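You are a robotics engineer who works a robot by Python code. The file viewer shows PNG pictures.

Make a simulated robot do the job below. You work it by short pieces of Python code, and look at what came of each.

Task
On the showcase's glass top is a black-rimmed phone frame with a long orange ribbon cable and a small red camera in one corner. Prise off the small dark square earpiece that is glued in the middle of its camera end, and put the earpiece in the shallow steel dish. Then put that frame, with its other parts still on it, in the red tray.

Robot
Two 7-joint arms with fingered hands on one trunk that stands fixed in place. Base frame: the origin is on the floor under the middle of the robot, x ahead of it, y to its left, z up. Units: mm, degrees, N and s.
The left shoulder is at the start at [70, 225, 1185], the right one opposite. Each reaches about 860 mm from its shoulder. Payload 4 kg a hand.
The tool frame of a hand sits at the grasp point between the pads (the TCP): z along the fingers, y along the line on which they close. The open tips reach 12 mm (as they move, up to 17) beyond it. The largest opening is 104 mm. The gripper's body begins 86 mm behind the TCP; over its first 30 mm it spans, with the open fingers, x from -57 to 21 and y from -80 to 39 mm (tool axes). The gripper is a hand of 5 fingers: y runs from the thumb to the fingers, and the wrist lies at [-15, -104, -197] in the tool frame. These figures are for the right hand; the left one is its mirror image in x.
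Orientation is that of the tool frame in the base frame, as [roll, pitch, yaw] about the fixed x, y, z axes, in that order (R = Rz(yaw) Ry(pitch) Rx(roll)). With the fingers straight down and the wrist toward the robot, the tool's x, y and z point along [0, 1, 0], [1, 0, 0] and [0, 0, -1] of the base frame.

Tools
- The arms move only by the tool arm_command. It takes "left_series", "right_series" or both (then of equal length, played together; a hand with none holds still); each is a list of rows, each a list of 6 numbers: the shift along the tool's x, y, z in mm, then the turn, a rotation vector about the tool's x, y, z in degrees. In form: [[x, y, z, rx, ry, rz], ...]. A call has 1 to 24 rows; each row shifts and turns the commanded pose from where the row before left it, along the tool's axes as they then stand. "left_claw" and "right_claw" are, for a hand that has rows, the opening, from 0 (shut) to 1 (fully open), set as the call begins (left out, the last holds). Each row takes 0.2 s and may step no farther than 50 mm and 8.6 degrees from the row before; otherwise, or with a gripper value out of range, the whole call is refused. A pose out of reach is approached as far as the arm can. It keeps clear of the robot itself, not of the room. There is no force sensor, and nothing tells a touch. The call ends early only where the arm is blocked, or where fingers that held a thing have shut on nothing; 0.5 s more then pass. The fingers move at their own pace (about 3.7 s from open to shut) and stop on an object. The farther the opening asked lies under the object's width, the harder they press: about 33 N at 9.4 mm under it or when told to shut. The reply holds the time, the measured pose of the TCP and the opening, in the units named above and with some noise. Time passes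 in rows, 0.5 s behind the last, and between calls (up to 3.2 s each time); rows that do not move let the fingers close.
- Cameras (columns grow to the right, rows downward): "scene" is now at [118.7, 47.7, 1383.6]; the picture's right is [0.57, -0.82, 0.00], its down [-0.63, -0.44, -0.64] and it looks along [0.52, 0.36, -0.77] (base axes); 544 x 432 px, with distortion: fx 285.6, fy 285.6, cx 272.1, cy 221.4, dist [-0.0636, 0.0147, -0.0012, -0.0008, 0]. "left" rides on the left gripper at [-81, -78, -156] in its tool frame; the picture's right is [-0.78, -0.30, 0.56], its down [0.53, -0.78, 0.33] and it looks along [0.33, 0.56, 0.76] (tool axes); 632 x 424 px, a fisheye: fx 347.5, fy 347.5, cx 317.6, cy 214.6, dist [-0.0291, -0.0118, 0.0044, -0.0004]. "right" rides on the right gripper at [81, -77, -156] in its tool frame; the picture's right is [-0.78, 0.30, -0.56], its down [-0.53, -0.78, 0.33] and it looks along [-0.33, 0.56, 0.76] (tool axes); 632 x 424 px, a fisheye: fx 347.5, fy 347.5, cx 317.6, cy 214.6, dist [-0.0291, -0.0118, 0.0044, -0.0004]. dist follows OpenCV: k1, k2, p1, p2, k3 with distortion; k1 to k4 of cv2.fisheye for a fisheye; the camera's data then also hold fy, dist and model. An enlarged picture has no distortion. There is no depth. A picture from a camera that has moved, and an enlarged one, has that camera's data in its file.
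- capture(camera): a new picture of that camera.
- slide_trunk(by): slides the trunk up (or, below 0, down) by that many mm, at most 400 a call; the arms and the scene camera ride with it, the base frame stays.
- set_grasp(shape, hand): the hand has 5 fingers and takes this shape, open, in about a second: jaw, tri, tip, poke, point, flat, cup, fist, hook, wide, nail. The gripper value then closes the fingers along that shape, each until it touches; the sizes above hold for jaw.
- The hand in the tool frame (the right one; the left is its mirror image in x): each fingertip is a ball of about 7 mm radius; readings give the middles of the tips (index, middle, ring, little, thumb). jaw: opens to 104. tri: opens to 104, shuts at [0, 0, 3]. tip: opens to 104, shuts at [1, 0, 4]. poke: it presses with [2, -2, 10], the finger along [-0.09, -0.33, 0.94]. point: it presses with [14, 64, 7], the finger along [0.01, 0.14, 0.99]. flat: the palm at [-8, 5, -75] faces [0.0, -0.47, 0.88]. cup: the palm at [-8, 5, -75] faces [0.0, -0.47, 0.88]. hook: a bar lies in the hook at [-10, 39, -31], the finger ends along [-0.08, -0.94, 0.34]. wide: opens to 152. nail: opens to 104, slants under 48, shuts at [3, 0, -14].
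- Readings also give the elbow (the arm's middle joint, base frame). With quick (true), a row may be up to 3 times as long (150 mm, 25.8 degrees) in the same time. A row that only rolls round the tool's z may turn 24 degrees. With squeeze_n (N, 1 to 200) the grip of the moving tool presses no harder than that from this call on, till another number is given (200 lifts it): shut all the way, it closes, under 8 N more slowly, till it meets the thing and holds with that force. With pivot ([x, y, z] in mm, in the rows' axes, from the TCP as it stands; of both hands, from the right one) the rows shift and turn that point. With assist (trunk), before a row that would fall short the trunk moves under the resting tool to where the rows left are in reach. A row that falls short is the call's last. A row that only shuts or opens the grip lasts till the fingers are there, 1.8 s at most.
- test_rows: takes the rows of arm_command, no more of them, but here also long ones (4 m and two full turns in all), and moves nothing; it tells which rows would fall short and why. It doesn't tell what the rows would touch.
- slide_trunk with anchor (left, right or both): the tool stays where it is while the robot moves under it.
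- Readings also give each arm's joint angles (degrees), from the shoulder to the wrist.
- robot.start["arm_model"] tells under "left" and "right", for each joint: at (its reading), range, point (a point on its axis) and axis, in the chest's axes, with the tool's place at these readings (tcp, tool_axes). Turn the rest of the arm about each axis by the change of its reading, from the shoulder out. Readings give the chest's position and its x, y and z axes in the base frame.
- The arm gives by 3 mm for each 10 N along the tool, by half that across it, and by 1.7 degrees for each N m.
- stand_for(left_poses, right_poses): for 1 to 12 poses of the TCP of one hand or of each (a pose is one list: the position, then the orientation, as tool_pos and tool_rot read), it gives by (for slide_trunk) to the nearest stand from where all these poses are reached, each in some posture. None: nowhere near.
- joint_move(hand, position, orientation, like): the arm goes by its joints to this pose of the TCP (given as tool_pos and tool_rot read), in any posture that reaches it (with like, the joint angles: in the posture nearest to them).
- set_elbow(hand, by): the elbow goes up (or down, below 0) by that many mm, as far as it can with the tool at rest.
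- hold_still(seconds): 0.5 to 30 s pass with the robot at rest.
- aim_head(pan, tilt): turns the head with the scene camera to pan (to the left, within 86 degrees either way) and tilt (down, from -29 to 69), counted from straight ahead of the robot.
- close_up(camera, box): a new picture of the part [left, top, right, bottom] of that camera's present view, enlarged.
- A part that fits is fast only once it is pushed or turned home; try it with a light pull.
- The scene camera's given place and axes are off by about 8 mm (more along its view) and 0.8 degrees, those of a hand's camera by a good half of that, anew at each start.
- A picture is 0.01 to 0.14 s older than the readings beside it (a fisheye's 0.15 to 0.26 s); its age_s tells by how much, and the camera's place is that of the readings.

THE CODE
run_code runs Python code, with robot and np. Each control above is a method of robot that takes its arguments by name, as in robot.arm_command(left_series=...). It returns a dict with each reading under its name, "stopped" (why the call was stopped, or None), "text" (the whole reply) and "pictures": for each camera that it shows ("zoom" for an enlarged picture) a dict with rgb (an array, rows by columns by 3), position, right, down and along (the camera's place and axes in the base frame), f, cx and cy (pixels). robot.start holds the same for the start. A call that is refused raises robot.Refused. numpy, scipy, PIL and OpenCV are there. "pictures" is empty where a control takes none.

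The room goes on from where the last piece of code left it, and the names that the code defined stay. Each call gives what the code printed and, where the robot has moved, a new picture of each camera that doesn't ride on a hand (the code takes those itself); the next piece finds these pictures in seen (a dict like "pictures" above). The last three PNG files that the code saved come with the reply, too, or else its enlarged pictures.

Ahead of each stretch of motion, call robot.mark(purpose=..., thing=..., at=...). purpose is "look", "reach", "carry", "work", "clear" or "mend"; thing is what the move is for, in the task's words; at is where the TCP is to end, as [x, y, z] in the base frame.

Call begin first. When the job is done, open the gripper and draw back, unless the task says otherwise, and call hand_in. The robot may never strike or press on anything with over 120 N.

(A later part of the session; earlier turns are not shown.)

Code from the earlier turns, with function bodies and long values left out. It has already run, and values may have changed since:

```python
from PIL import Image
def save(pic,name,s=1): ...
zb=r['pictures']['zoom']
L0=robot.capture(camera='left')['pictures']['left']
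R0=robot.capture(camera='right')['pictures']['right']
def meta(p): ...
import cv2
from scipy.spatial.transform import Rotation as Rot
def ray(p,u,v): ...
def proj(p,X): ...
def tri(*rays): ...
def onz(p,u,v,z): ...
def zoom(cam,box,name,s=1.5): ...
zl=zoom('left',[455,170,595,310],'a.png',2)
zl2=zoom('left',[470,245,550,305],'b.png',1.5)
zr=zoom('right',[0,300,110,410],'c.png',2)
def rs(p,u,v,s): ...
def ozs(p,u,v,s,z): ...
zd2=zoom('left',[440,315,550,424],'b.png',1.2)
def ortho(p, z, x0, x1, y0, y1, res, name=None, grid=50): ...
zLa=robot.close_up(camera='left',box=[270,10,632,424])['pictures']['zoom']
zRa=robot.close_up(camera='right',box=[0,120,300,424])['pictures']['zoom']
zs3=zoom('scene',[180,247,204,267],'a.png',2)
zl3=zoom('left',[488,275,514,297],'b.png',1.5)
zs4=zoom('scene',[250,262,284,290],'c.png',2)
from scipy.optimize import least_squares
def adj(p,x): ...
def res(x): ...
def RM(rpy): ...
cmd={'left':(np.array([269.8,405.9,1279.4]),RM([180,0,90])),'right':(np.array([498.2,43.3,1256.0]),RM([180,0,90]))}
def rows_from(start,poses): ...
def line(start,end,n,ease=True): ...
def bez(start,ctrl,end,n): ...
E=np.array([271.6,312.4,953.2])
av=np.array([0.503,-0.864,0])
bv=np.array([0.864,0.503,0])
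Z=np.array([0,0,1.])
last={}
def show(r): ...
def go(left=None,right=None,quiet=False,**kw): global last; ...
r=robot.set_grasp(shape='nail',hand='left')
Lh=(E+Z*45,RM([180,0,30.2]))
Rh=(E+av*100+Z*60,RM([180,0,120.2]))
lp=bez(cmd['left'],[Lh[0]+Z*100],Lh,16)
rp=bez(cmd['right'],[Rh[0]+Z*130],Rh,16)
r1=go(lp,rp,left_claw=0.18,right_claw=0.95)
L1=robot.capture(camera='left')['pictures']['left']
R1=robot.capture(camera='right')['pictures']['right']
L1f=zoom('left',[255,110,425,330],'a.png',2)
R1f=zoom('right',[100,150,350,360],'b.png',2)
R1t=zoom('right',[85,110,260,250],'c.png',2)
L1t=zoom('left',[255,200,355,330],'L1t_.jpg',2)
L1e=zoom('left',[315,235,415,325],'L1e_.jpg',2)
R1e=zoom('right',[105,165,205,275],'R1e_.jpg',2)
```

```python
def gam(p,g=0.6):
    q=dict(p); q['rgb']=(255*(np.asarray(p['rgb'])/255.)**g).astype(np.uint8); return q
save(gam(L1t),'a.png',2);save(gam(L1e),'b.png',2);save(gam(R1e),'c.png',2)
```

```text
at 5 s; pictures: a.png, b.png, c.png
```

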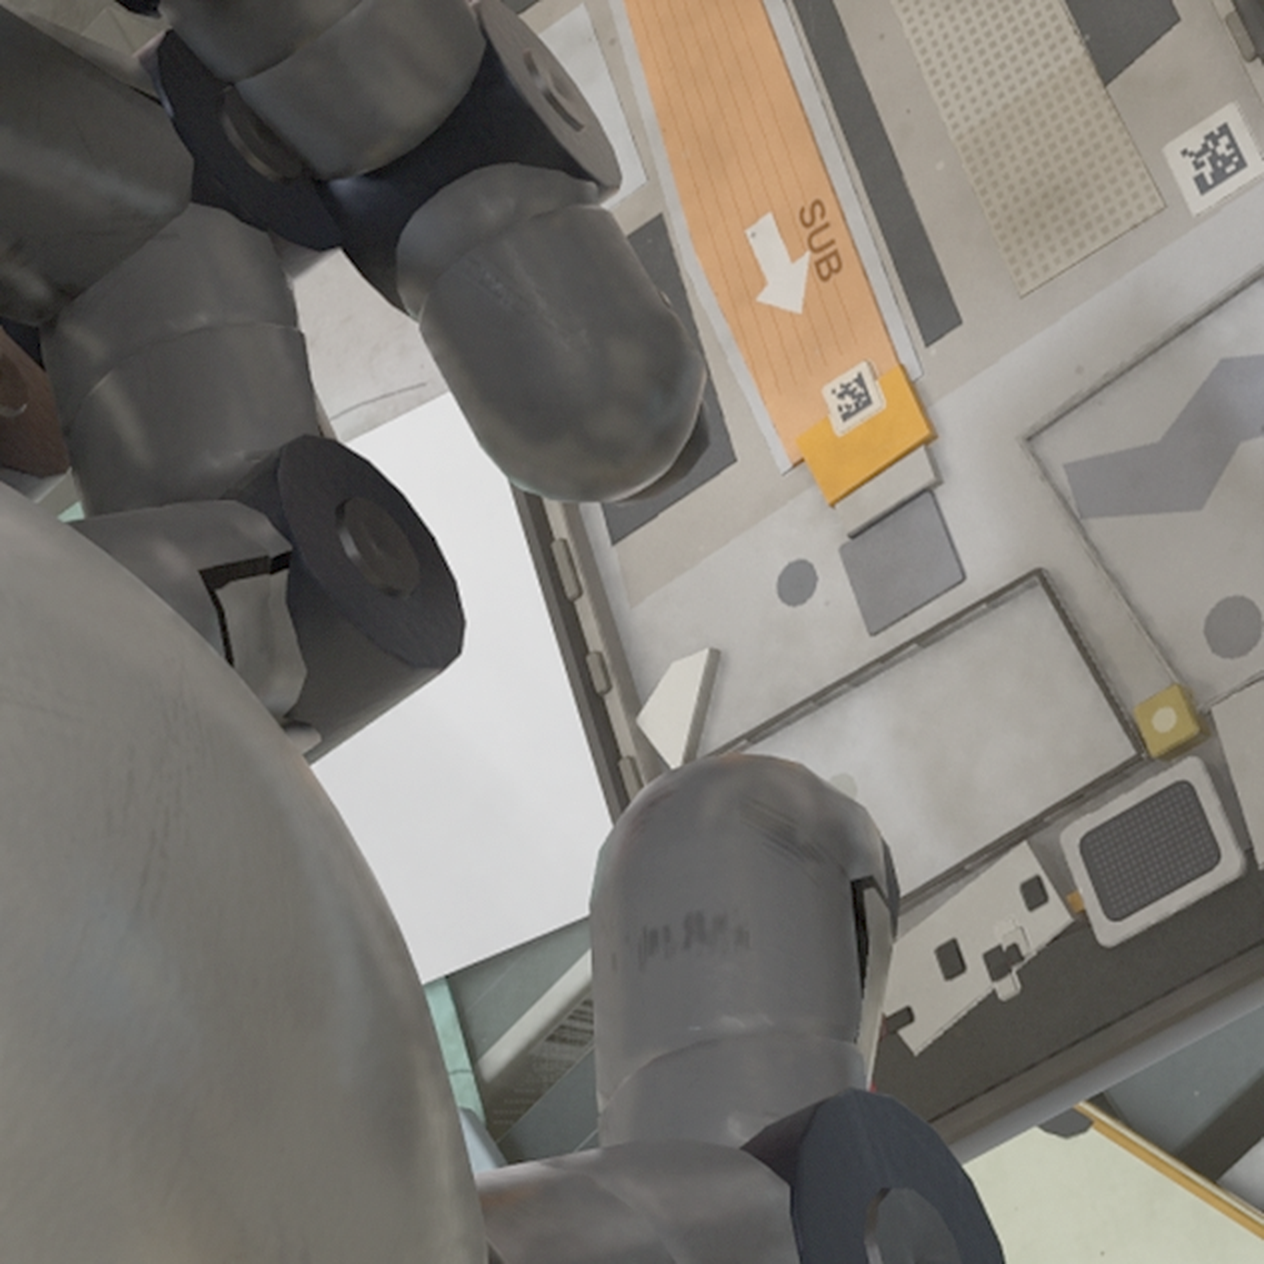

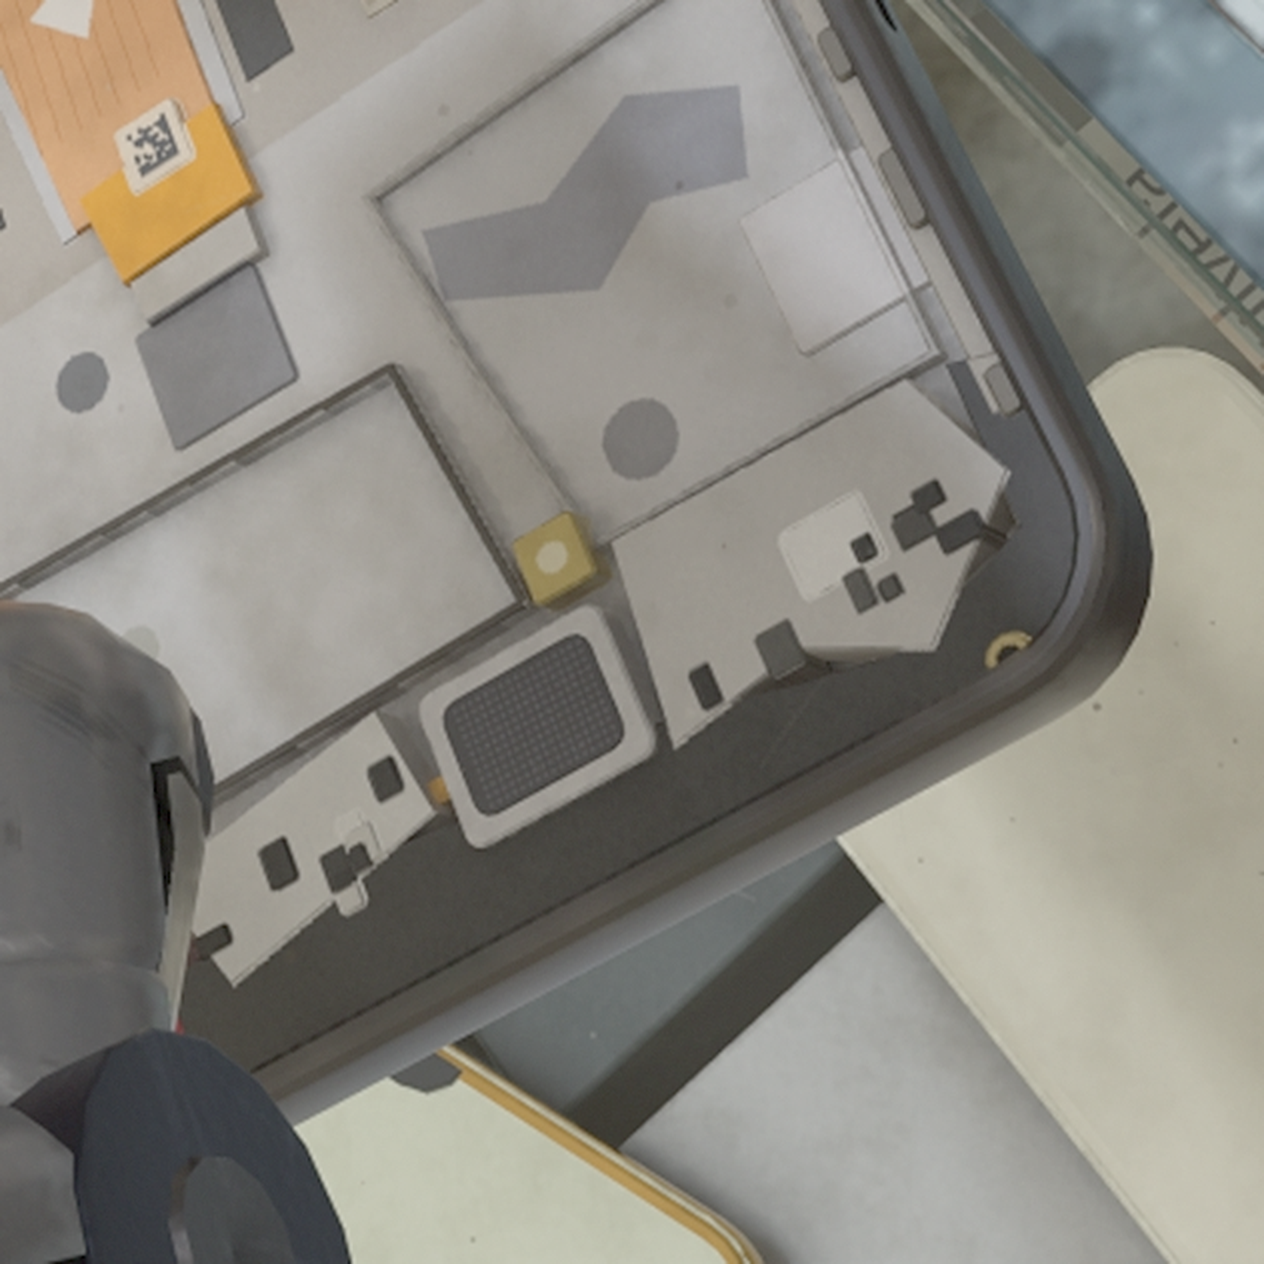

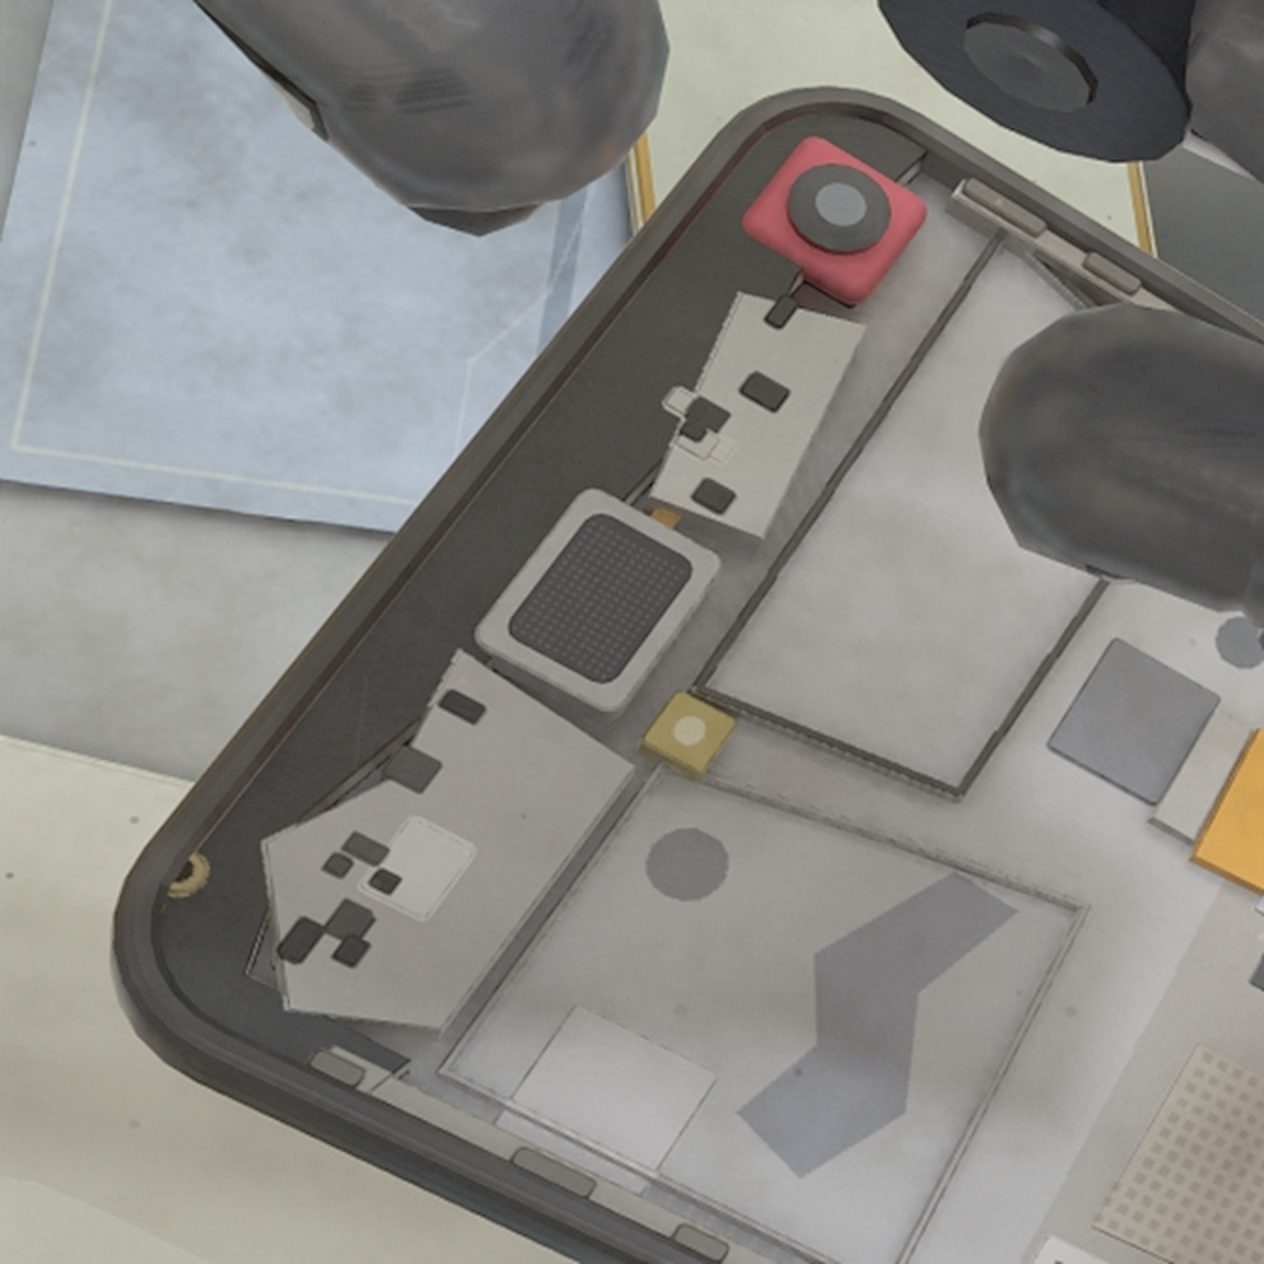

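```python
for p in (L1,L1f,L1t,L1e,R1,R1f,R1t,R1e): print(p['position'],np.round(p['along']*100,2),np.round(p['right']*100,2))
def axes(p): 
    M=np.stack([p['right'],p['down'],p['along']],1); return Rot.from_matrix(M)
def meanpose(ps): return np.mean([p['position'] for p in ps],0), Rot.concatenate([axes(p) for p in ps]).mean()
stands={'L0':('left',)+meanpose([L0,zl,zl2,zl3,zd2,zLa]),'R0':('right',)+meanpose([R0,zr,zRa]),'S0':('scene',)+meanpose([zb,zs3,zs4]),
'L1':('left',)+meanpose([L1,L1f,L1t,L1e]),'R1':('right',)+meanpose([R1,R1f,R1t,R1e])}
obs=[]
def add(st,p,s,d,sig=0.6):
    for k,(u,v) in d.items():
        u=(u+.5)/s-.5;v=(v+.5)/s-.5
        o,dd=ray(p,u,v); c=axes(p).inv().apply(dd)
        obs.append((st,k,c/np.linalg.norm(c),sig/p['f']))
add('L1',L1f,2,dict(dot1=(489,297),dot2=(705,498),circ=(773,881),circ2=(522,855),gold=(734,934),qr=(553,748),qr3=(761,610),qr2=(302,300),brass2=(264,309),bc=(573,181),bc2=(741,530),screw=(403,262)))
add('R1',R1f,2,dict(dot1=(1021,828),dot2=(692,783),circ=(406,537),gold=(407,480),qr=(676,527),qr3=(571,725),qr2=(1179,729),brass2=(1204,704),bc=(1025,963),bc2=(638,775),screw=(1115,808),lens=(471,256)))
add('L0',zl,2,dict(dot1=(682,413),dot2=(643,660),circ=(449,836),circ2=(352,685),gold=(405,833),qr=(424,665),qr3=(596,738),qr2=(586,275),brass2=(560,252),bc=(812,413),bc2=(638,697),screw=(667,336),lens=(223,792)))
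add('R0',zr,2,dict(dot1=(599,272),dot2=(344,381),circ=(58,402),circ2=(229,263),gold=(35,382),qr=(269,289),qr3=(238,408),qr2=(697,175),lens=(13,264),brass2=(711,156)))
add('S0',zb,1,dict(dot2=(249.5,270.5),qr=(213,189),lens=(107,134.5),qr2=(464.5,177),qr3=(198.5,267.5)))
add('S0',zs3,2,dict(circ=(661,623),gold=(611,502),mesh=(485,418),brass=(218,787),p2a=(571,546),p2b=(378,515)))
add('S0',zs4,2,dict(dot1=(268,128),bc=(388,443)))
add('L0',zl3,1.5,dict(mesh=(542,449)))
add('L1',L1e,2,dict(mesh=(533,724),brass=(1010,654),p2a=(612,543),p2b=(674,746),circ=(640,438),gold=(551,557)))
add('R1',R1e,2,dict(mesh=(601,598),brass=(185,874),p2a=(634,767),p2b=(459,648),circ=(688,864),gold=(689,731)))
for i,(a,b) in enumerate([((668,165),(109,302)),((690,42),(318,268)),((884,48),(407,532)),((897,188),(197,611))]): pass
flatn=['dot1','dot2','circ','circ2','bc','bc2']
tipobs=[]  # (stand, dir in cam, base point, sigma mm)
def toolpose(r,h): return np.array(r[h+'_tool_pos']),RM(r[h+'_tool_rot'])
def tipsb(r,h):
    p,R=toolpose(r,h); return p+R.apply(np.array(r[h+'_fingertips']))
def addtip(st,p,s,u,v,X,sig=1.):
    o,dd=rs(p,u,v,s); tipobs.append((st,axes(p).inv().apply(dd),np.array(X),sig))
def BA(usetips=True):
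    global PT,MT,ST
    names=sorted({o[1] for o in obs}); sn=list(stands); cams=['left','right','scene']
    def unpack(x):
        M={c:x[6*i:6*i+6] for i,c in enumerate(cams)}; k=18; S={}
        for s in sn:
            c,p,R=stands[s]; n=x[k:k+6]; k+=6
            S[s]=(p+R.apply(M[c][:3])+n[:3], R*Rot.from_rotvec(np.radians(M[c][3:]+n[3:])),n)
        P={n:x[k+3*i:k+3*i+3] for i,n in enumerate(names)}
        return M,S,P
    x0=np.r_[np.zeros(18+6*len(sn)),np.concatenate([tri(*[(stands[o[0]][1],stands[o[0]][2].apply(o[2])) for o in obs if o[1]==n])[0] for n in names])]
    def f(x):
        M,S,P=unpack(x); r=[]; SM={s:S[s][1].as_matrix() for s in S}
        for st,k,c,sg in obs:
            d=(P[k]-S[st][0])@SM[st]; r.append((d/np.linalg.norm(d)-c)/sg)
        if usetips:
          for st,c,X,sg in tipobs: r.append(np.cross((X-S[st][0])@SM[st],c)/sg)
        for c in cams:
            k=1 if c=='scene' else .55; r.append(M[c][:3]/(np.array([6,6,9])*k)); r.append(M[c][3:]/(.6*k))
        for s in sn: r.append(S[s][2][:3]/.4); r.append(S[s][2][3:]/.06)
        zz=np.array([P[n][2] for n in flatn]); r.append((zz-zz.mean())/.12)
        return np.concatenate(r)
    so=least_squares(f,x0,loss='soft_l1',f_scale=2); MT,ST,PT=unpack(so.x)
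    cov=np.linalg.inv(so.jac.T@so.jac); i=18+6*len(sn)+3*names.index('mesh')
    print('cost',so.cost,len(so.fun),'sd',np.sqrt(np.diag(cov))[i:i+3]); print(MT); print({s:ST[s][2] for s in ST})
def cor(p,st):
    q=dict(p); M=ST[st][1].as_matrix(); q['position']=ST[st][0]; q['right'],q['down'],q['along']=M.T; return q
BA(False)
for k in PT: print(k,PT[k])
def drawtips(p,T,name,s=2,rad=7,g=.6,extra=[]):
    im=np.array(Image.fromarray(gam(p,g)['rgb']).resize((int(p['rgb'].shape[1]*s),int(p['rgb'].shape[0]*s)),Image.LANCZOS))
    for X in T:
        d=X-p['position']; d/=np.linalg.norm(d); e1=np.cross(d,[0,0.3,1]); e1/=np.linalg.norm(e1); e2=np.cross(d,e1)
        t=np.linspace(0,2*np.pi,40); uv=(proj(p,X+rad*(np.outer(np.cos(t),e1)+np.outer(np.sin(t),e2)))+.5)*s-.5
        cv2.polylines(im,[uv.round().astype(np.int32)],True,(0,255,0),1)
        c=(proj(p,X)[0]+.5)*s-.5; cv2.circle(im,(int(c[0]),int(c[1])),2,(0,255,0),-1)
    for X in extra:
        c=(proj(p,X)[0]+.5)*s-.5; cv2.circle(im,(int(c[0]),int(c[1])),3,(255,0,255),-1)
    Image.fromarray(im).save(name)
TL=tipsb(r1,'left');TR=tipsb(r1,'right')
drawtips(cor(L1t,'L1'),TL[[0,4]],'a.png');drawtips(cor(R1f,'R1'),np.r_[TL[[0,4]],TR[[0,4]]],'b.png')
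```

```text
[ 162.3  340.5 1153.3] [ 56.73 -31.21 -76.2 ] [-82.04 -13.35 -55.6 ]
[ 162.3  340.5 1153.3] [ 56.73 -31.21 -76.2 ] [-82.04 -13.35 -55.6 ]
[ 162.3  340.5 1153.3] [ 56.73 -31.21 -76.2 ] [-82.04 -13.35 -55.6 ]
[ 162.3  340.5 1153.3] [ 56.73 -31.21 -76.2 ] [-82.04 -13.35 -55.6 ]
[ 214.3  259.7 1169.7] [ 64.96  -1.15 -76.02] [ 64.39 -52.32  55.81]
[ 214.3  259.7 1169.7] [ 64.96  -1.15 -76.02] [ 64.39 -52.32  55.81]
[ 214.3  259.7 1169.7] [ 64.96  -1.15 -76.02] [ 64.39 -52.32  55.81]
[ 214.3  259.7 1169.7] [ 64.96  -1.15 -76.02] [ 64.39 -52.32  55.81]
cost 17.384760216296815 273 sd [1.13 1.07 3.04]
{'left': array([-3.19,  0.97, -0.47, -0.11, -0.11, -0.  ]), 'right': array([-3.41, -1.84, -0.61, -0.11, -0.34,  0.41]), 'scene': array([ 8.06, -2.39, 11.38,  0.13,  0.02, -0.14])}
{'L0': array([-0.09,  0.01,  0.05,  0.02,  0.02,  0.05]), 'R0': array([-0.04,  0.01,  0.02, -0.  , -0.01, -0.  ]), 'S0': array([ 0.03, -0.01, -0.01,  0.  ,  0.  , -0.  ]), 'L1': array([ 0.07, -0.06, -0.03, -0.02, -0.03, -0.05]), 'R1': array([ 0.02,  0.05, -0.03, -0.  , -0.  ,  0.01])}
bc [312.56 192.57 954.29]
bc2 [277.   253.53 954.33]
brass [244.66 311.29 957.21]
brass2 [369.47 205.96 957.54]
circ [267.73 300.12 954.3 ]
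circ2 [305.05 297.33 954.31]
dot1 [325.05 210.23 954.34]
dot2 [283.02 248.18 954.3 ]
gold [271.35 307.13 956.28]
lens [295.79 333.96 958.3 ]
mesh [270.69 316.33 957.86]
p2a [267.48 306.39 957.  ]
p2b [262.61 316.96 957.36]
qr [301.62 282.95 955.46]
qr2 [362.01 205.27 956.73]
qr3 [273.03 264.91 954.11]
screw [340.88 202.63 957.46]
at 5 s; pictures: a.png, b.png
```

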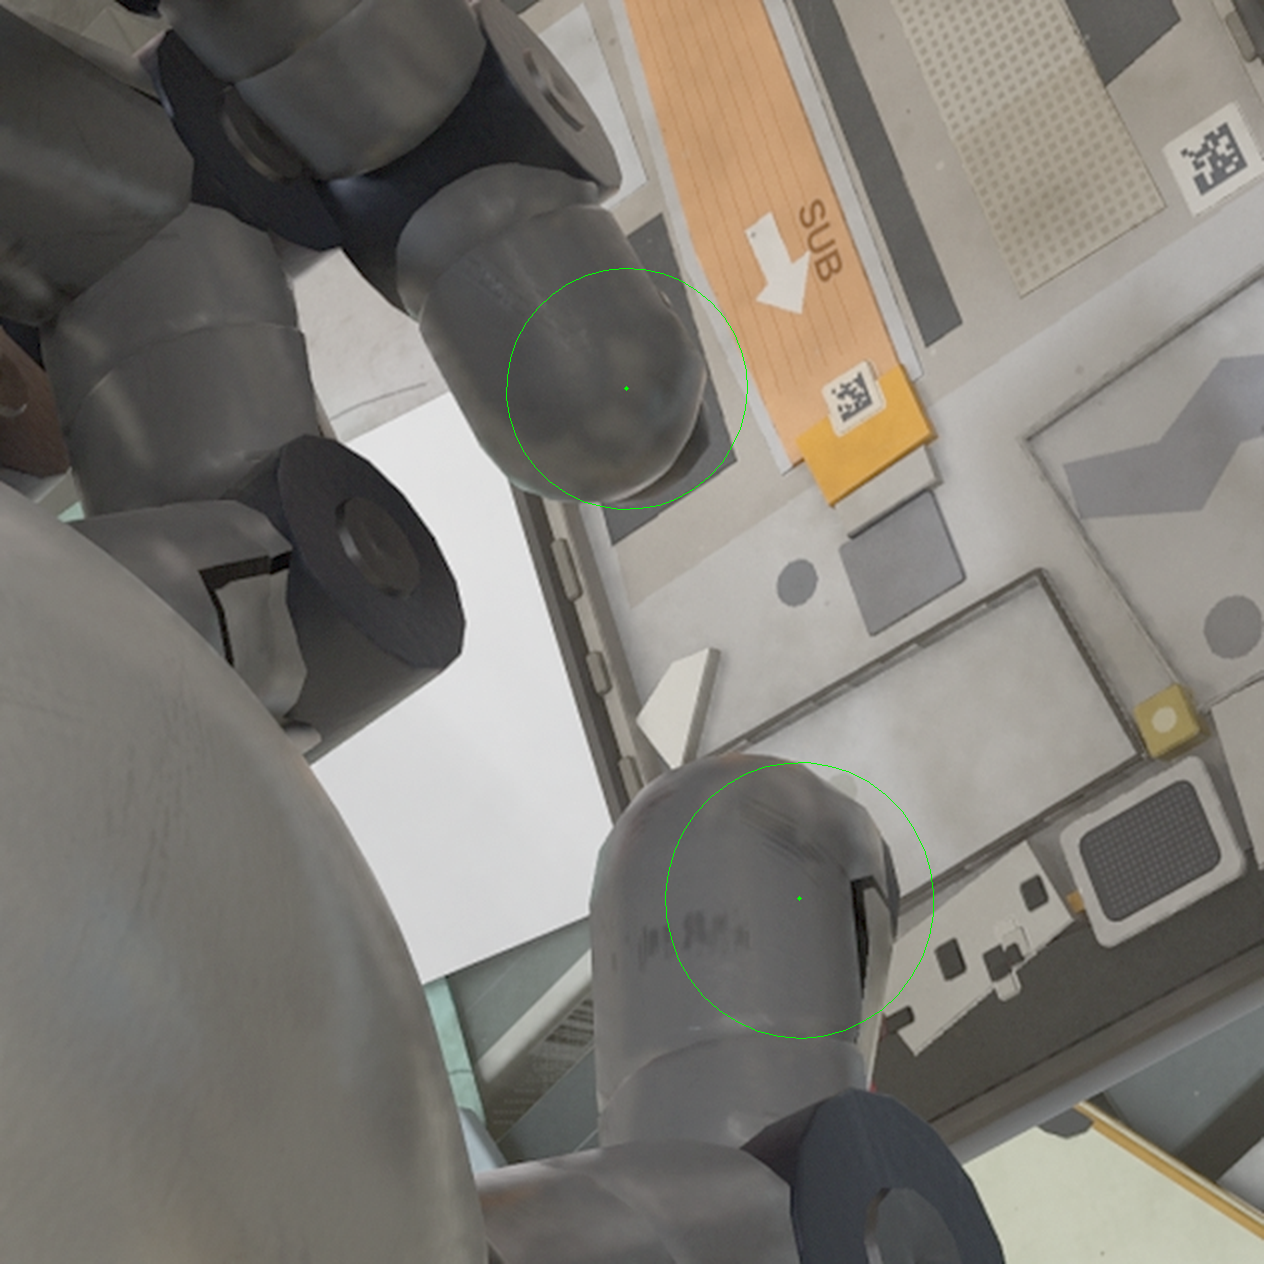

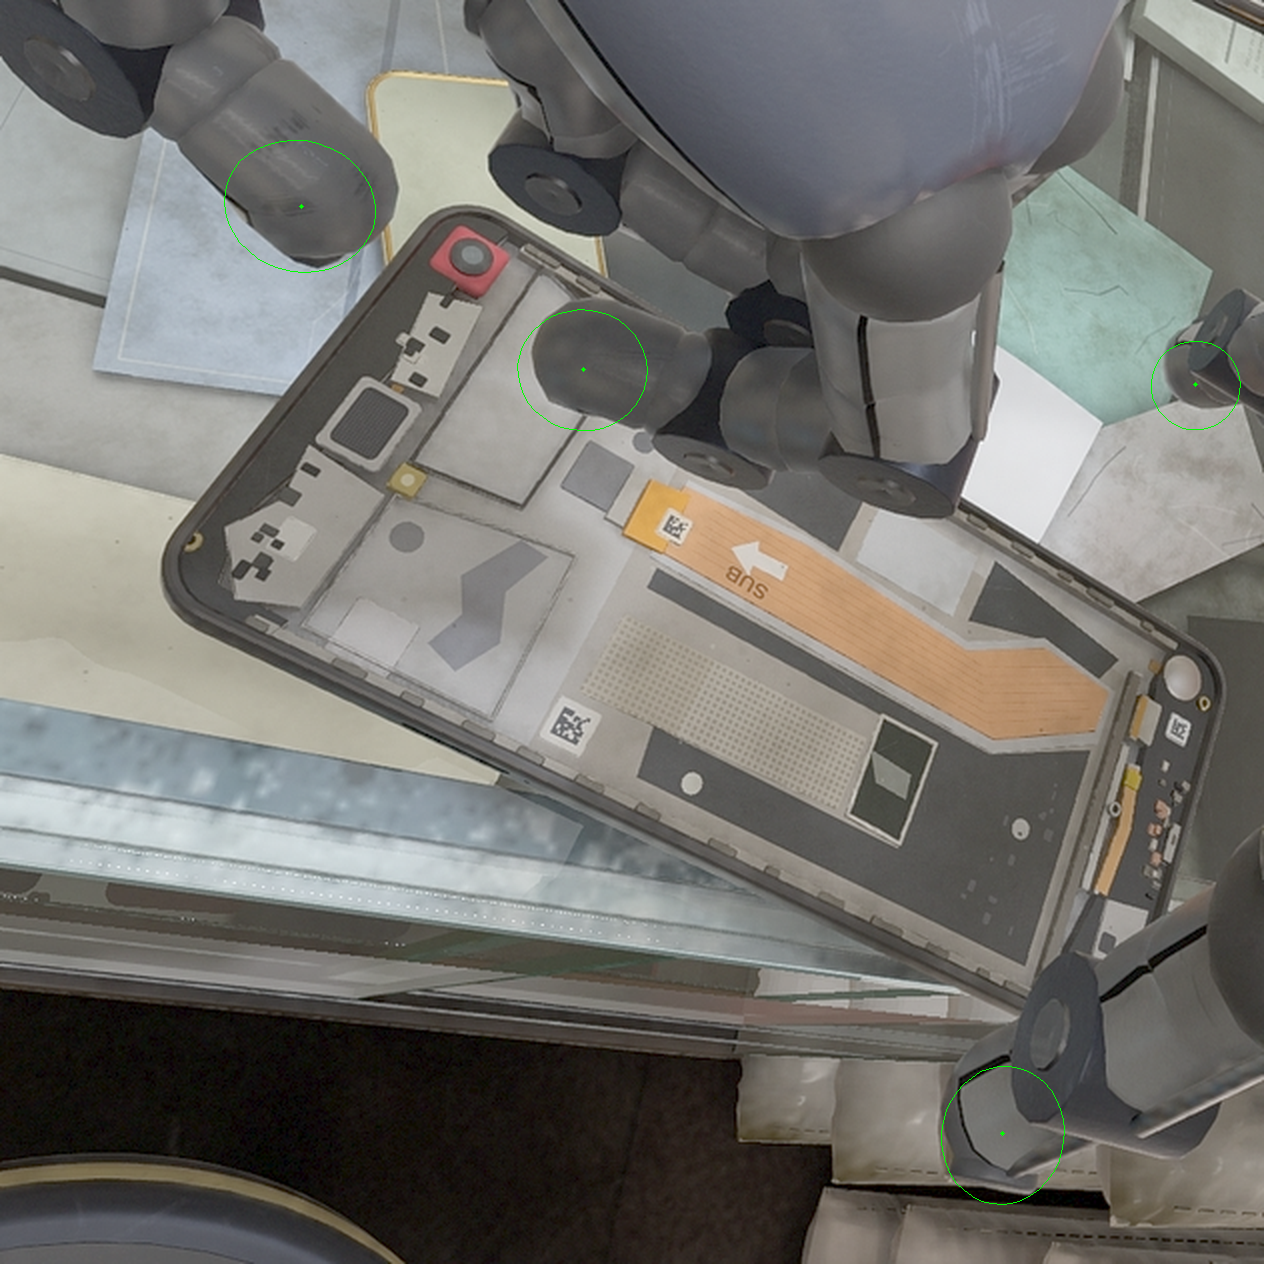

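```python
tipobs.clear()
addtip('L1',L1t,2,581,378,TL[0],.7);addtip('L1',L1t,2,748,900,TL[4],.7)
addtip('R1',R1f,2,592,356,TL[0],.9);addtip('R1',R1f,2,320,190,TL[4],.9);addtip('R1',R1f,2,1206,364,TR[0],1.2);addtip('R1',R1f,2,1006,1120,TR[4],1.)
BA()
for k in PT: print(k,PT[k])
print('tips tri',tri(rs(cor(L1t,'L1'),581,378,2),rs(cor(R1f,'R1'),592,356,2)),TL[0]); print(tri(rs(cor(L1t,'L1'),748,900,2),rs(cor(R1f,'R1'),320,190,2)),TL[4])
def orthoF(p,O,z,a0,a1,b0,b1,res,name,grid=5,g=.6):
    A,B=np.meshgrid(np.arange(a0,a1,res),np.arange(b1,b0,-res))
    P=np.array([O[0],O[1],z])+A.reshape(-1,1)*av+B.reshape(-1,1)*bv
    uv=proj(p,P).reshape(A.shape+(2,)).astype(np.float32)
    im=cv2.remap(np.ascontiguousarray(gam(p,g)['rgb']),uv[...,0],uv[...,1],cv2.INTER_CUBIC); ov=im.copy()
    ga=np.arange(np.ceil(a0/grid)*grid,a1,grid); gb=np.arange(np.ceil(b0/grid)*grid,b1,grid)
    for a in ga: c=int(round((a-a0)/res)); cv2.line(ov,(c,0),(c,im.shape[0]),(0,255,255),1)
    for b in gb: r=int(round((b1-b)/res)); cv2.line(ov,(0,r),(im.shape[1],r),(0,255,255),1)
    im=cv2.addWeighted(im,.7,ov,.3,0)
    for a in ga: cv2.putText(im,'%g'%a,(int((a-a0)/res)+2,12),0,.4,(255,255,0),1)
    for b in gb: cv2.putText(im,'%g'%b,(2,int((b1-b)/res)-2),0,.4,(255,255,0),1)
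    Image.fromarray(im).save(name)
E=PT['mesh'].copy()
orthoF(cor(L1f,'L1'),E,E[2],-20,165,-65,50,.14,'a.png',10)
orthoF(cor(R1f,'R1'),E,E[2],-20,165,-65,50,.14,'b.png',10)
orthoF(cor(zb,'S0'),E,E[2],-20,165,-65,50,.14,'c.png',10)
```

```text
cost 21.202207523587965 291 sd [0.65 0.37 1.12]
{'left': array([-0.88,  1.18,  1.06, -0.19, -0.12,  0.04]), 'right': array([-5.23, -0.09,  0.95, -0.1 , -0.32,  0.4 ]), 'scene': array([ 7.83, -0.09, 12.79,  0.1 ,  0.04, -0.15])}
{'L0': array([-0.21,  0.08,  0.09,  0.  ,  0.03,  0.07]), 'R0': array([-0.02, -0.07, -0.  , -0.  ,  0.  , -0.01]), 'S0': array([ 0.03, -0.02, -0.02,  0.  ,  0.  , -0.  ]), 'L1': array([ 0.05, -0.2 , -0.09, -0.01, -0.03, -0.07]), 'R1': array([-0.05,  0.1 , -0.03,  0.  , -0.01,  0.02])}
bc [311.69 192.06 951.46]
bc2 [276.12 253.02 951.5 ]
brass [243.77 310.8  954.38]
brass2 [368.57 205.49 954.77]
circ [266.85 299.63 951.47]
circ2 [304.2  296.85 951.48]
dot1 [324.19 209.73 951.51]
dot2 [282.14 247.68 951.48]
gold [270.47 306.64 953.45]
lens [294.92 333.48 955.45]
mesh [269.81 315.85 955.02]
p2a [266.6  305.9  954.17]
p2b [261.73 316.48 954.52]
qr [300.76 282.46 952.64]
qr2 [361.15 204.78 953.91]
qr3 [272.15 264.41 951.3 ]
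screw [340.01 202.13 954.64]
tips tri (array([ 277.94,  298.62, 1013.01]), [0.14, 0.14]) [ 278.51  298.82 1012.08]
(array([ 262.43,  327.01, 1011.87]), [0.02, 0.02]) [ 261.3   327.1  1012.94]
at 5 s; pictures: a.png, b.png, c.png
```

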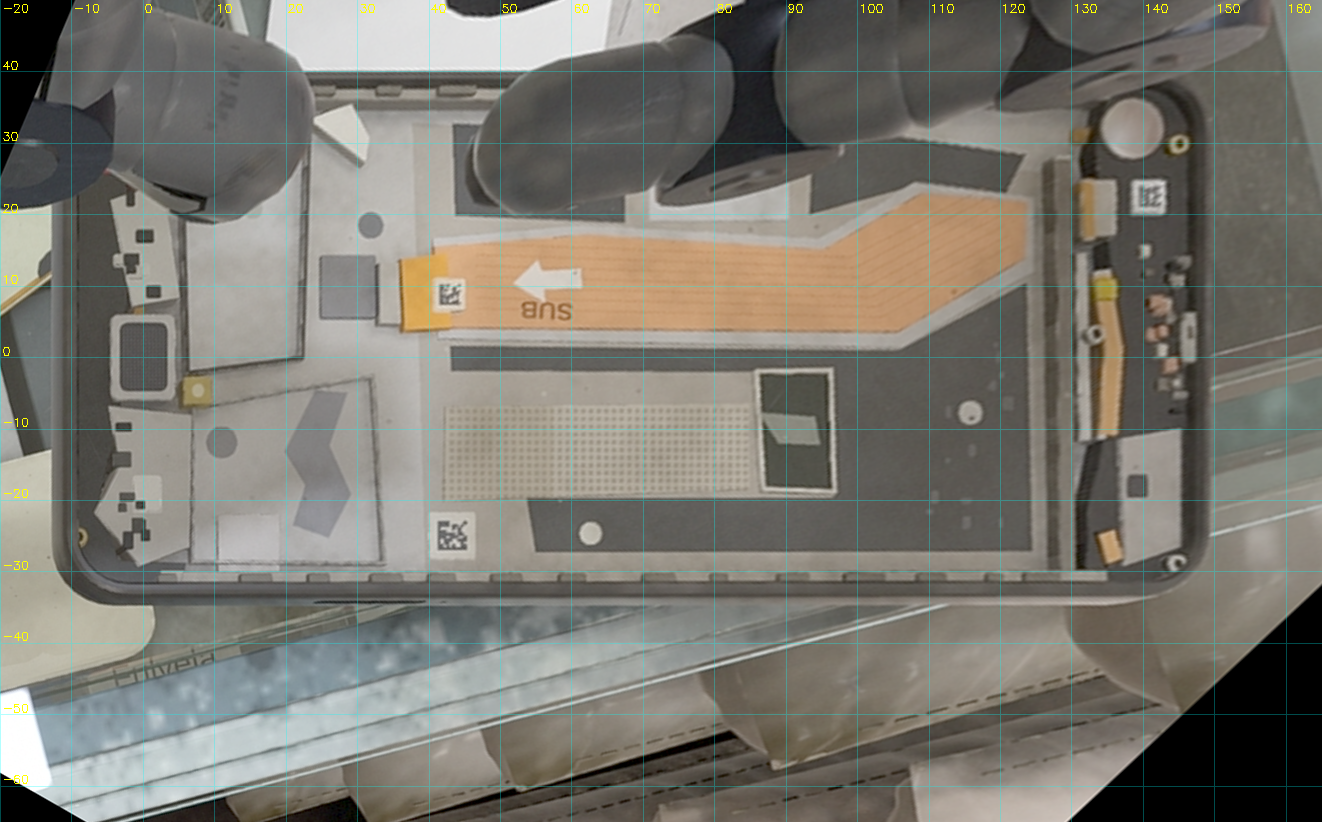

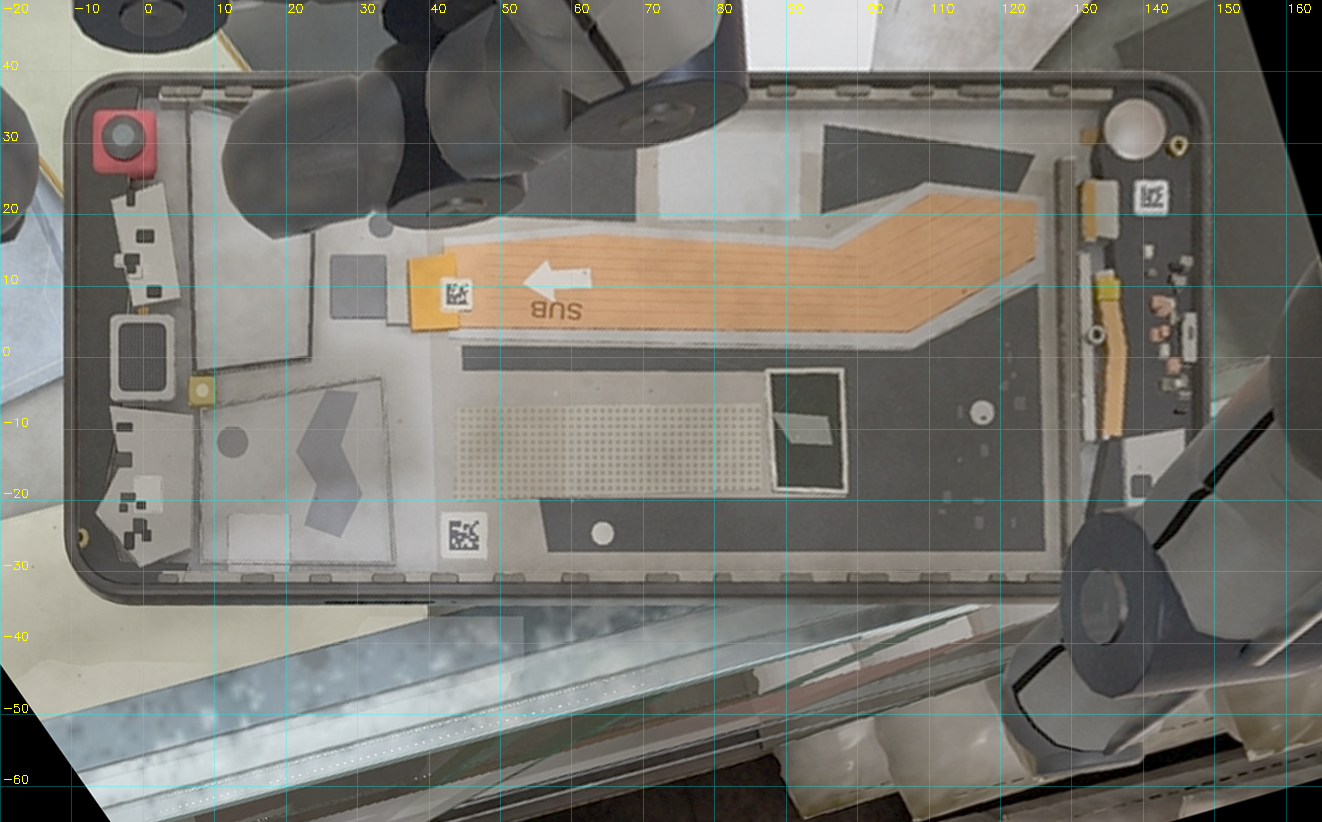

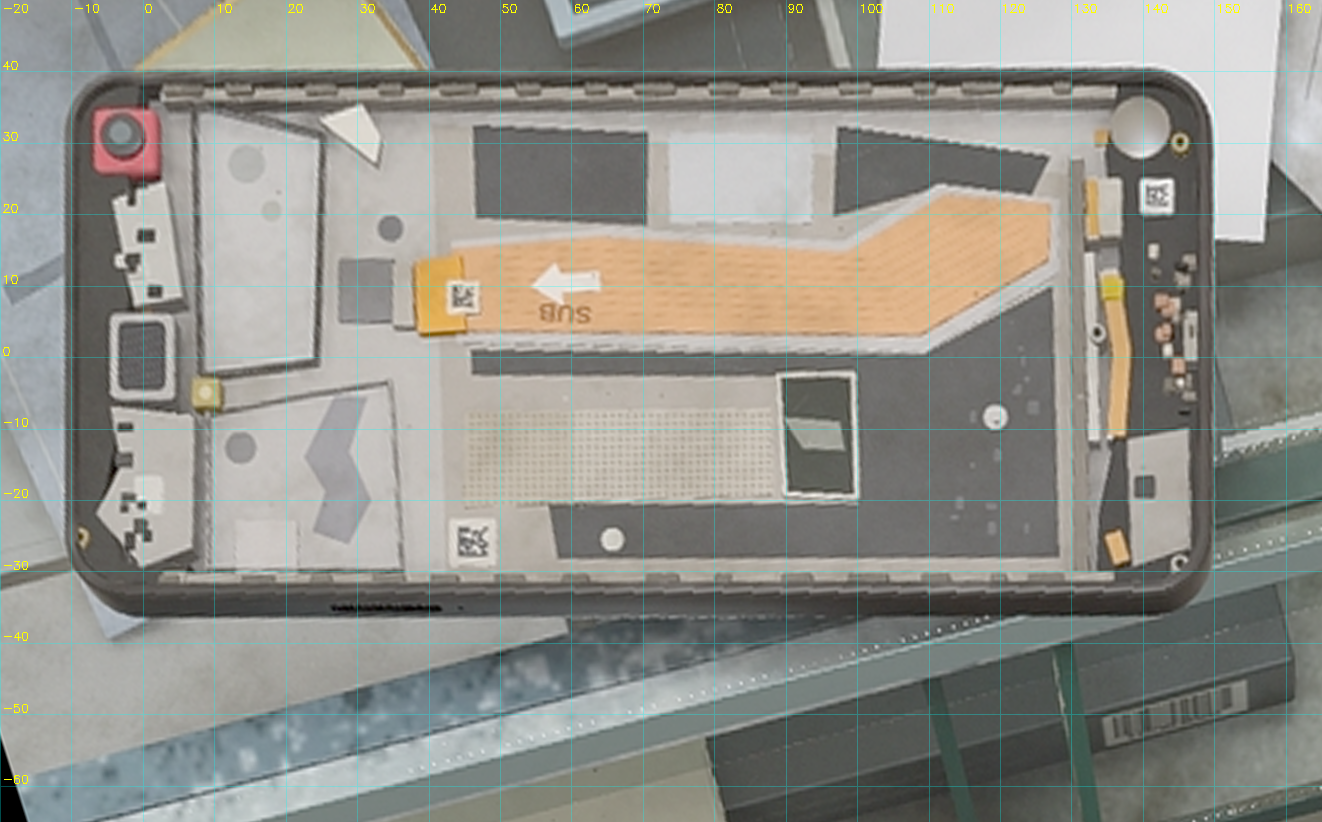

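```python
pL,RL=toolpose(r1,'left')
def intool(X): return RL.inv().apply(X-pL)
for n,a,b in [('thumb joint',(L1t,920,1250),(R1t,155,408)),('index joint',(L1t,552,85),(R1t,1028,940)),('thumb nail',(L1e,212,790),(R1e,480,235)),('thumb plate corner',(L1e,175,772),(R1e,315,105)),('thumb plate corner2',(L1e,205,830),(R1e,325,138))]:
    X,e=tri(rs(cor(a[0],'L1'),a[1],a[2],2),rs(cor(b[0],'R1'),b[1],b[2],2)); print(n,intool(X),e)
S1t=zoom('scene',[140,200,215,260],'a.png',2); save(gam(S1t),'a.png',2)
L1r=zoom('left',[280,55,360,120],'b.png',1.5); save(gam(L1r),'b.png',1.5)
R1r=zoom('right',[265,335,345,405],'c.png',1.5); save(gam(R1r),'c.png',1.5)
```

```text
thumb joint [ -9.29 -39.05 -21.35] [0.27, 0.27]
index joint [ -8.18  33.08 -16.79] [0.06, 0.06]
thumb nail [ -3.06 -14.46   1.87] [0.25, 0.25]
thumb plate corner [ -9.72 -19.97 -15.06] [0.23, 0.23]
thumb plate corner2 [ -7.51 -20.2   -8.81] [0.25, 0.25]
at 5 s; pictures: a.png, b.png, c.png
```

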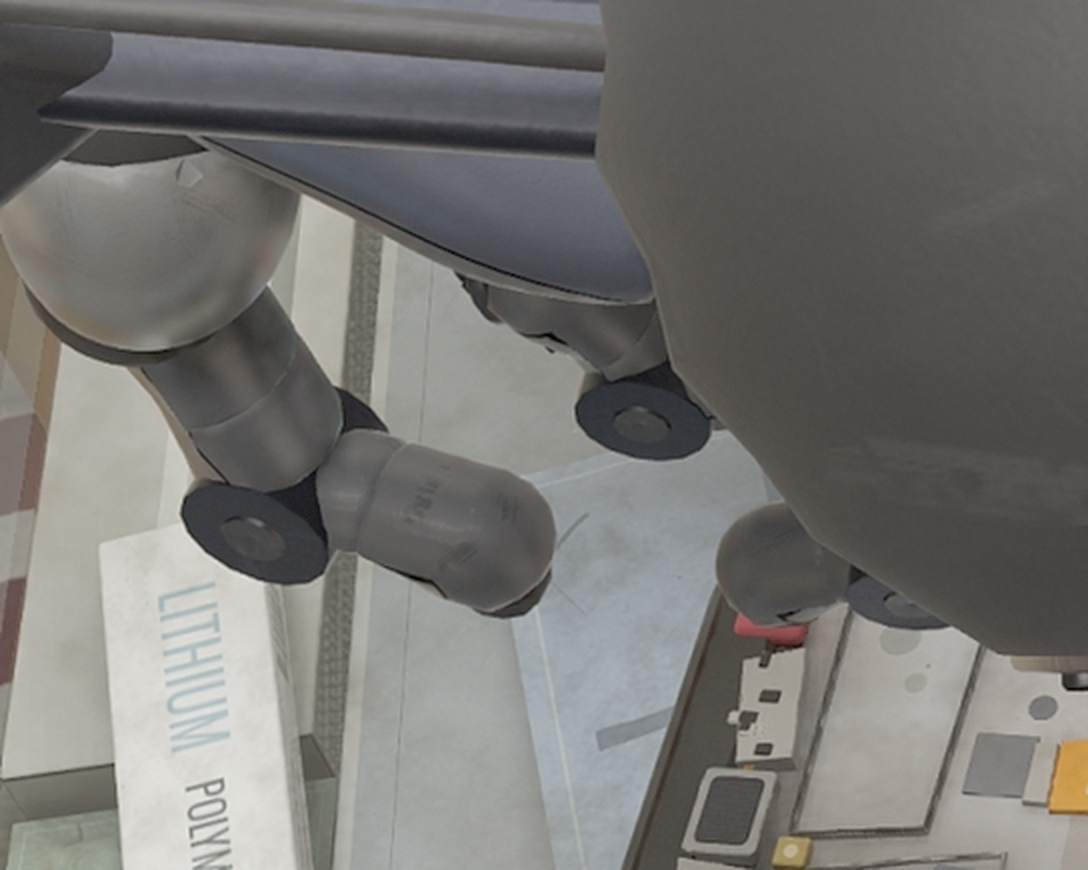

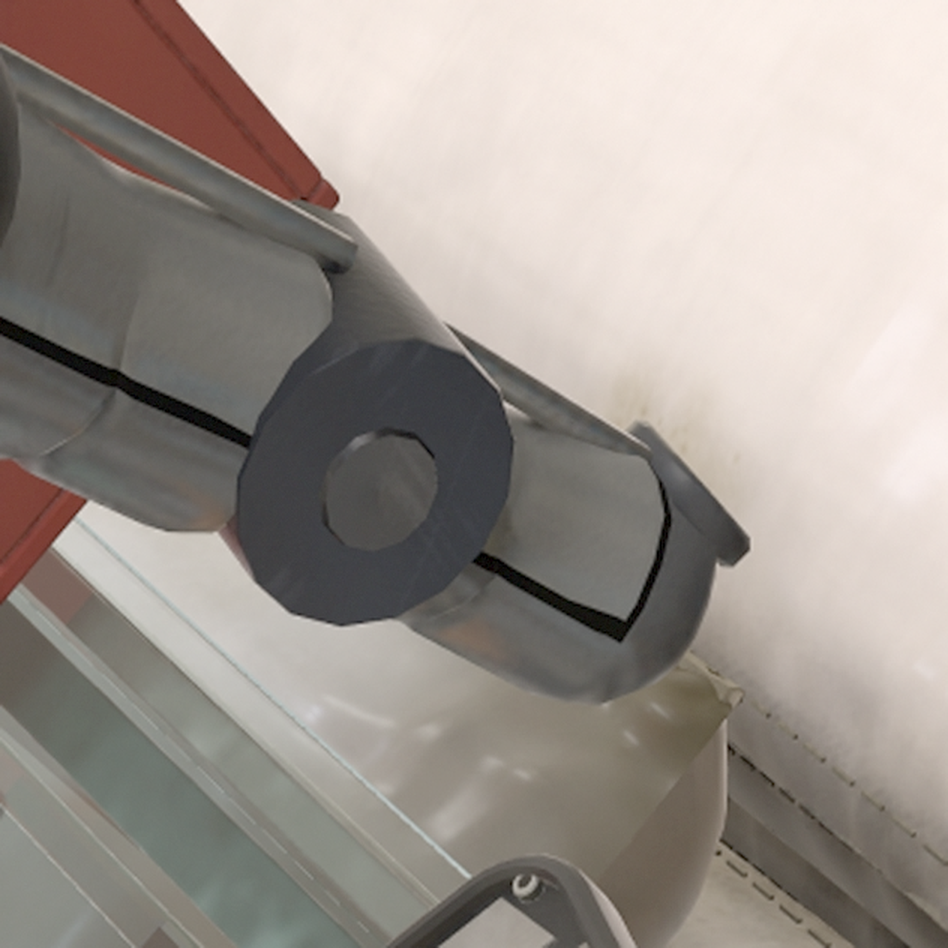

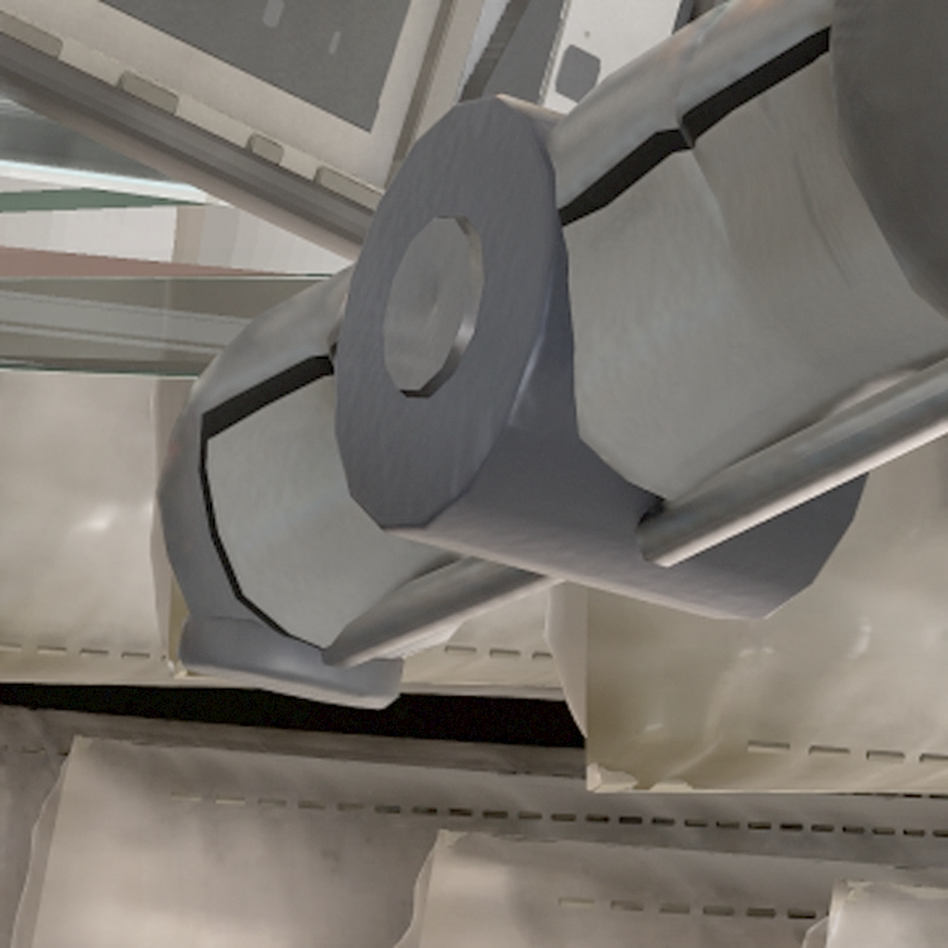

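```python
def F(X): d=np.array(X)-E; return np.array([d@av,d@bv,X[2]])
for n,a,b in [('strip corner',(950,365),(408,1060)),('strip c2',(1017,520),(248,975)),('p2 tip',(936,649),(262,842)),('p2 c',(1009,470),(287,1008)),('p2 d',(906,378),(441,1028)),('p1 a',(376,711),(761,535)),('p1 b',(437,810),(649,495)),('p1 c',(233,984),(738,293)),('orange',(438,790),(665,518)),('fence',(525,603),(697,688)),('fence2',(393,366),(960,793)),('gold c',(568,510),(697,772)),('gold c2',(513,541),(736,722)),('gold c3',(536,606),(680,690)),('gold c4',(593,573),(641,739))]:
    X,e=tri(rs(cor(L1e,'L1'),*a,2),rs(cor(R1e,'R1'),*b,2)); print(n,F(X),e)
print([F(ST[s][0]) for s in('L1','R1','S0')])
orthoF(cor(L1e,'L1'),E,954.7,-16,16,-14,14,.03,'a.png',2,.5)
orthoF(cor(R1e,'R1'),E,954.7,-16,16,-14,14,.03,'b.png',2,.5)
orthoF(cor(zs3,'S0'),E,954.7,-16,16,-14,14,.03,'c.png',2,.5)
def corm(p,cam):
    R=axes(p); q=dict(p); q['position']=np.array(p['position'])+R.apply(MT[cam][:3]); q['right'],q['down'],q['along']=(R*Rot.from_rotvec(np.radians(MT[cam][3:]))).as_matrix().T; return q
for n,a,b in [('thumb nail corner',(520,617),(480,235)),('thumb nail back',(470,608),(412,208))]:
    X,e=tri(rs(corm(S1t,'scene'),*a,2),rs(cor(R1e,'R1'),*b,2)); print(n,intool(X),e)
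print('thumb joint',intool(tri(rs(corm(S1t,'scene'),252,540,2),rs(cor(R1t,'R1'),155,408,2),rs(cor(L1t,'L1'),920,1250,2))[0]))
print('index joint',intool(tri(rs(corm(S1t,'scene'),903,603,2),rs(cor(R1t,'R1'),1028,940,2),rs(cor(L1t,'L1'),552,85,2))[0]))
print('thumb ball',intool(tri(rs(corm(S1t,'scene'),487,540,2),rs(cor(R1f,'R1'),320,190,2),rs(cor(L1t,'L1'),748,900,2))[0]))
print('index ball',intool(tri(rs(corm(S1t,'scene'),777,563,2),rs(cor(R1f,'R1'),592,356,2),rs(cor(L1t,'L1'),581,378,2))[0]))
pR,RR=toolpose(r1,'right')
for n,a,b in [('rjoint',(382,488),(430,305)),('rnail c1',(742,553),(180,665)),('rnail c2',(640,425),(392,705)),('plate',(623,635),(205,420)),('tendon',(648,452),(330,660))]:
    X,e=tri(rs(cor(L1r,'L1'),*a,1.5),rs(cor(R1r,'R1'),*b,1.5)); print(n,RR.inv().apply(X-pR),e)
```

```text
strip corner [  6.28 -28.65 953.91] [0.03, 0.03]
strip c2 [ -2.97 -28.44 954.65] [0.0, 0.0]
p2 tip [ -6.63 -21.58 954.17] [0.02, 0.02]
p2 c [ -0.38 -29.1  954.37] [0.04, 0.04]
p2 d [  6.72 -26.35 954.24] [0.0, 0.0]
p1 a [  5.15   8.55 954.64] [0.11, 0.11]
p1 b [ -1.4    7.27 954.61] [0.1, 0.1]
p1 c [ -4.4   22.12 954.71] [0.03, 0.03]
orange [  0.     7.15 953.37] [0.07, 0.07]
fence [  7.2   -1.14 952.38] [0.02, 0.02]
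fence2 [ 23.54   0.95 952.3 ] [0.09, 0.09]
gold c [ 10.02  -6.14 953.75] [0.07, 0.07]
gold c2 [ 10.2   -2.27 953.46] [0.04, 0.04]
gold c3 [  6.5   -1.93 952.95] [0.01, 0.01]
gold c4 [  6.34  -5.88 953.37] [0.03, 0.03]
[array([ -75.24,  -78.89, 1152.5 ]), array([  16.69,  -77.13, 1166.06]), array([ 162.86, -256.61, 1373.79])]
thumb nail corner [ -7.86 -13.7   -6.16] [1.09, 1.09]
thumb nail back [-12.42 -15.37 -14.47] [1.49, 1.49]
thumb joint [ -9.79 -39.26 -20.92]
index joint [ -9.44  32.24 -17.58]
thumb ball [ -3.14 -16.97 -14.11]
index ball [ -3.59  15.62 -14.47]
rjoint [ 10.9  -50.69 -17.62] [0.26, 0.26]
rnail c1 [  3.01 -63.12   8.55] [0.25, 0.25]
rnail c2 [ -4.29 -62.19   2.09] [0.04, 0.04]
plate [  8.61 -54.92   2.91] [0.24, 0.24]
tendon [  0.35 -61.87   0.34] [0.19, 0.19]
at 5 s; pictures: a.png, b.png, c.png
```

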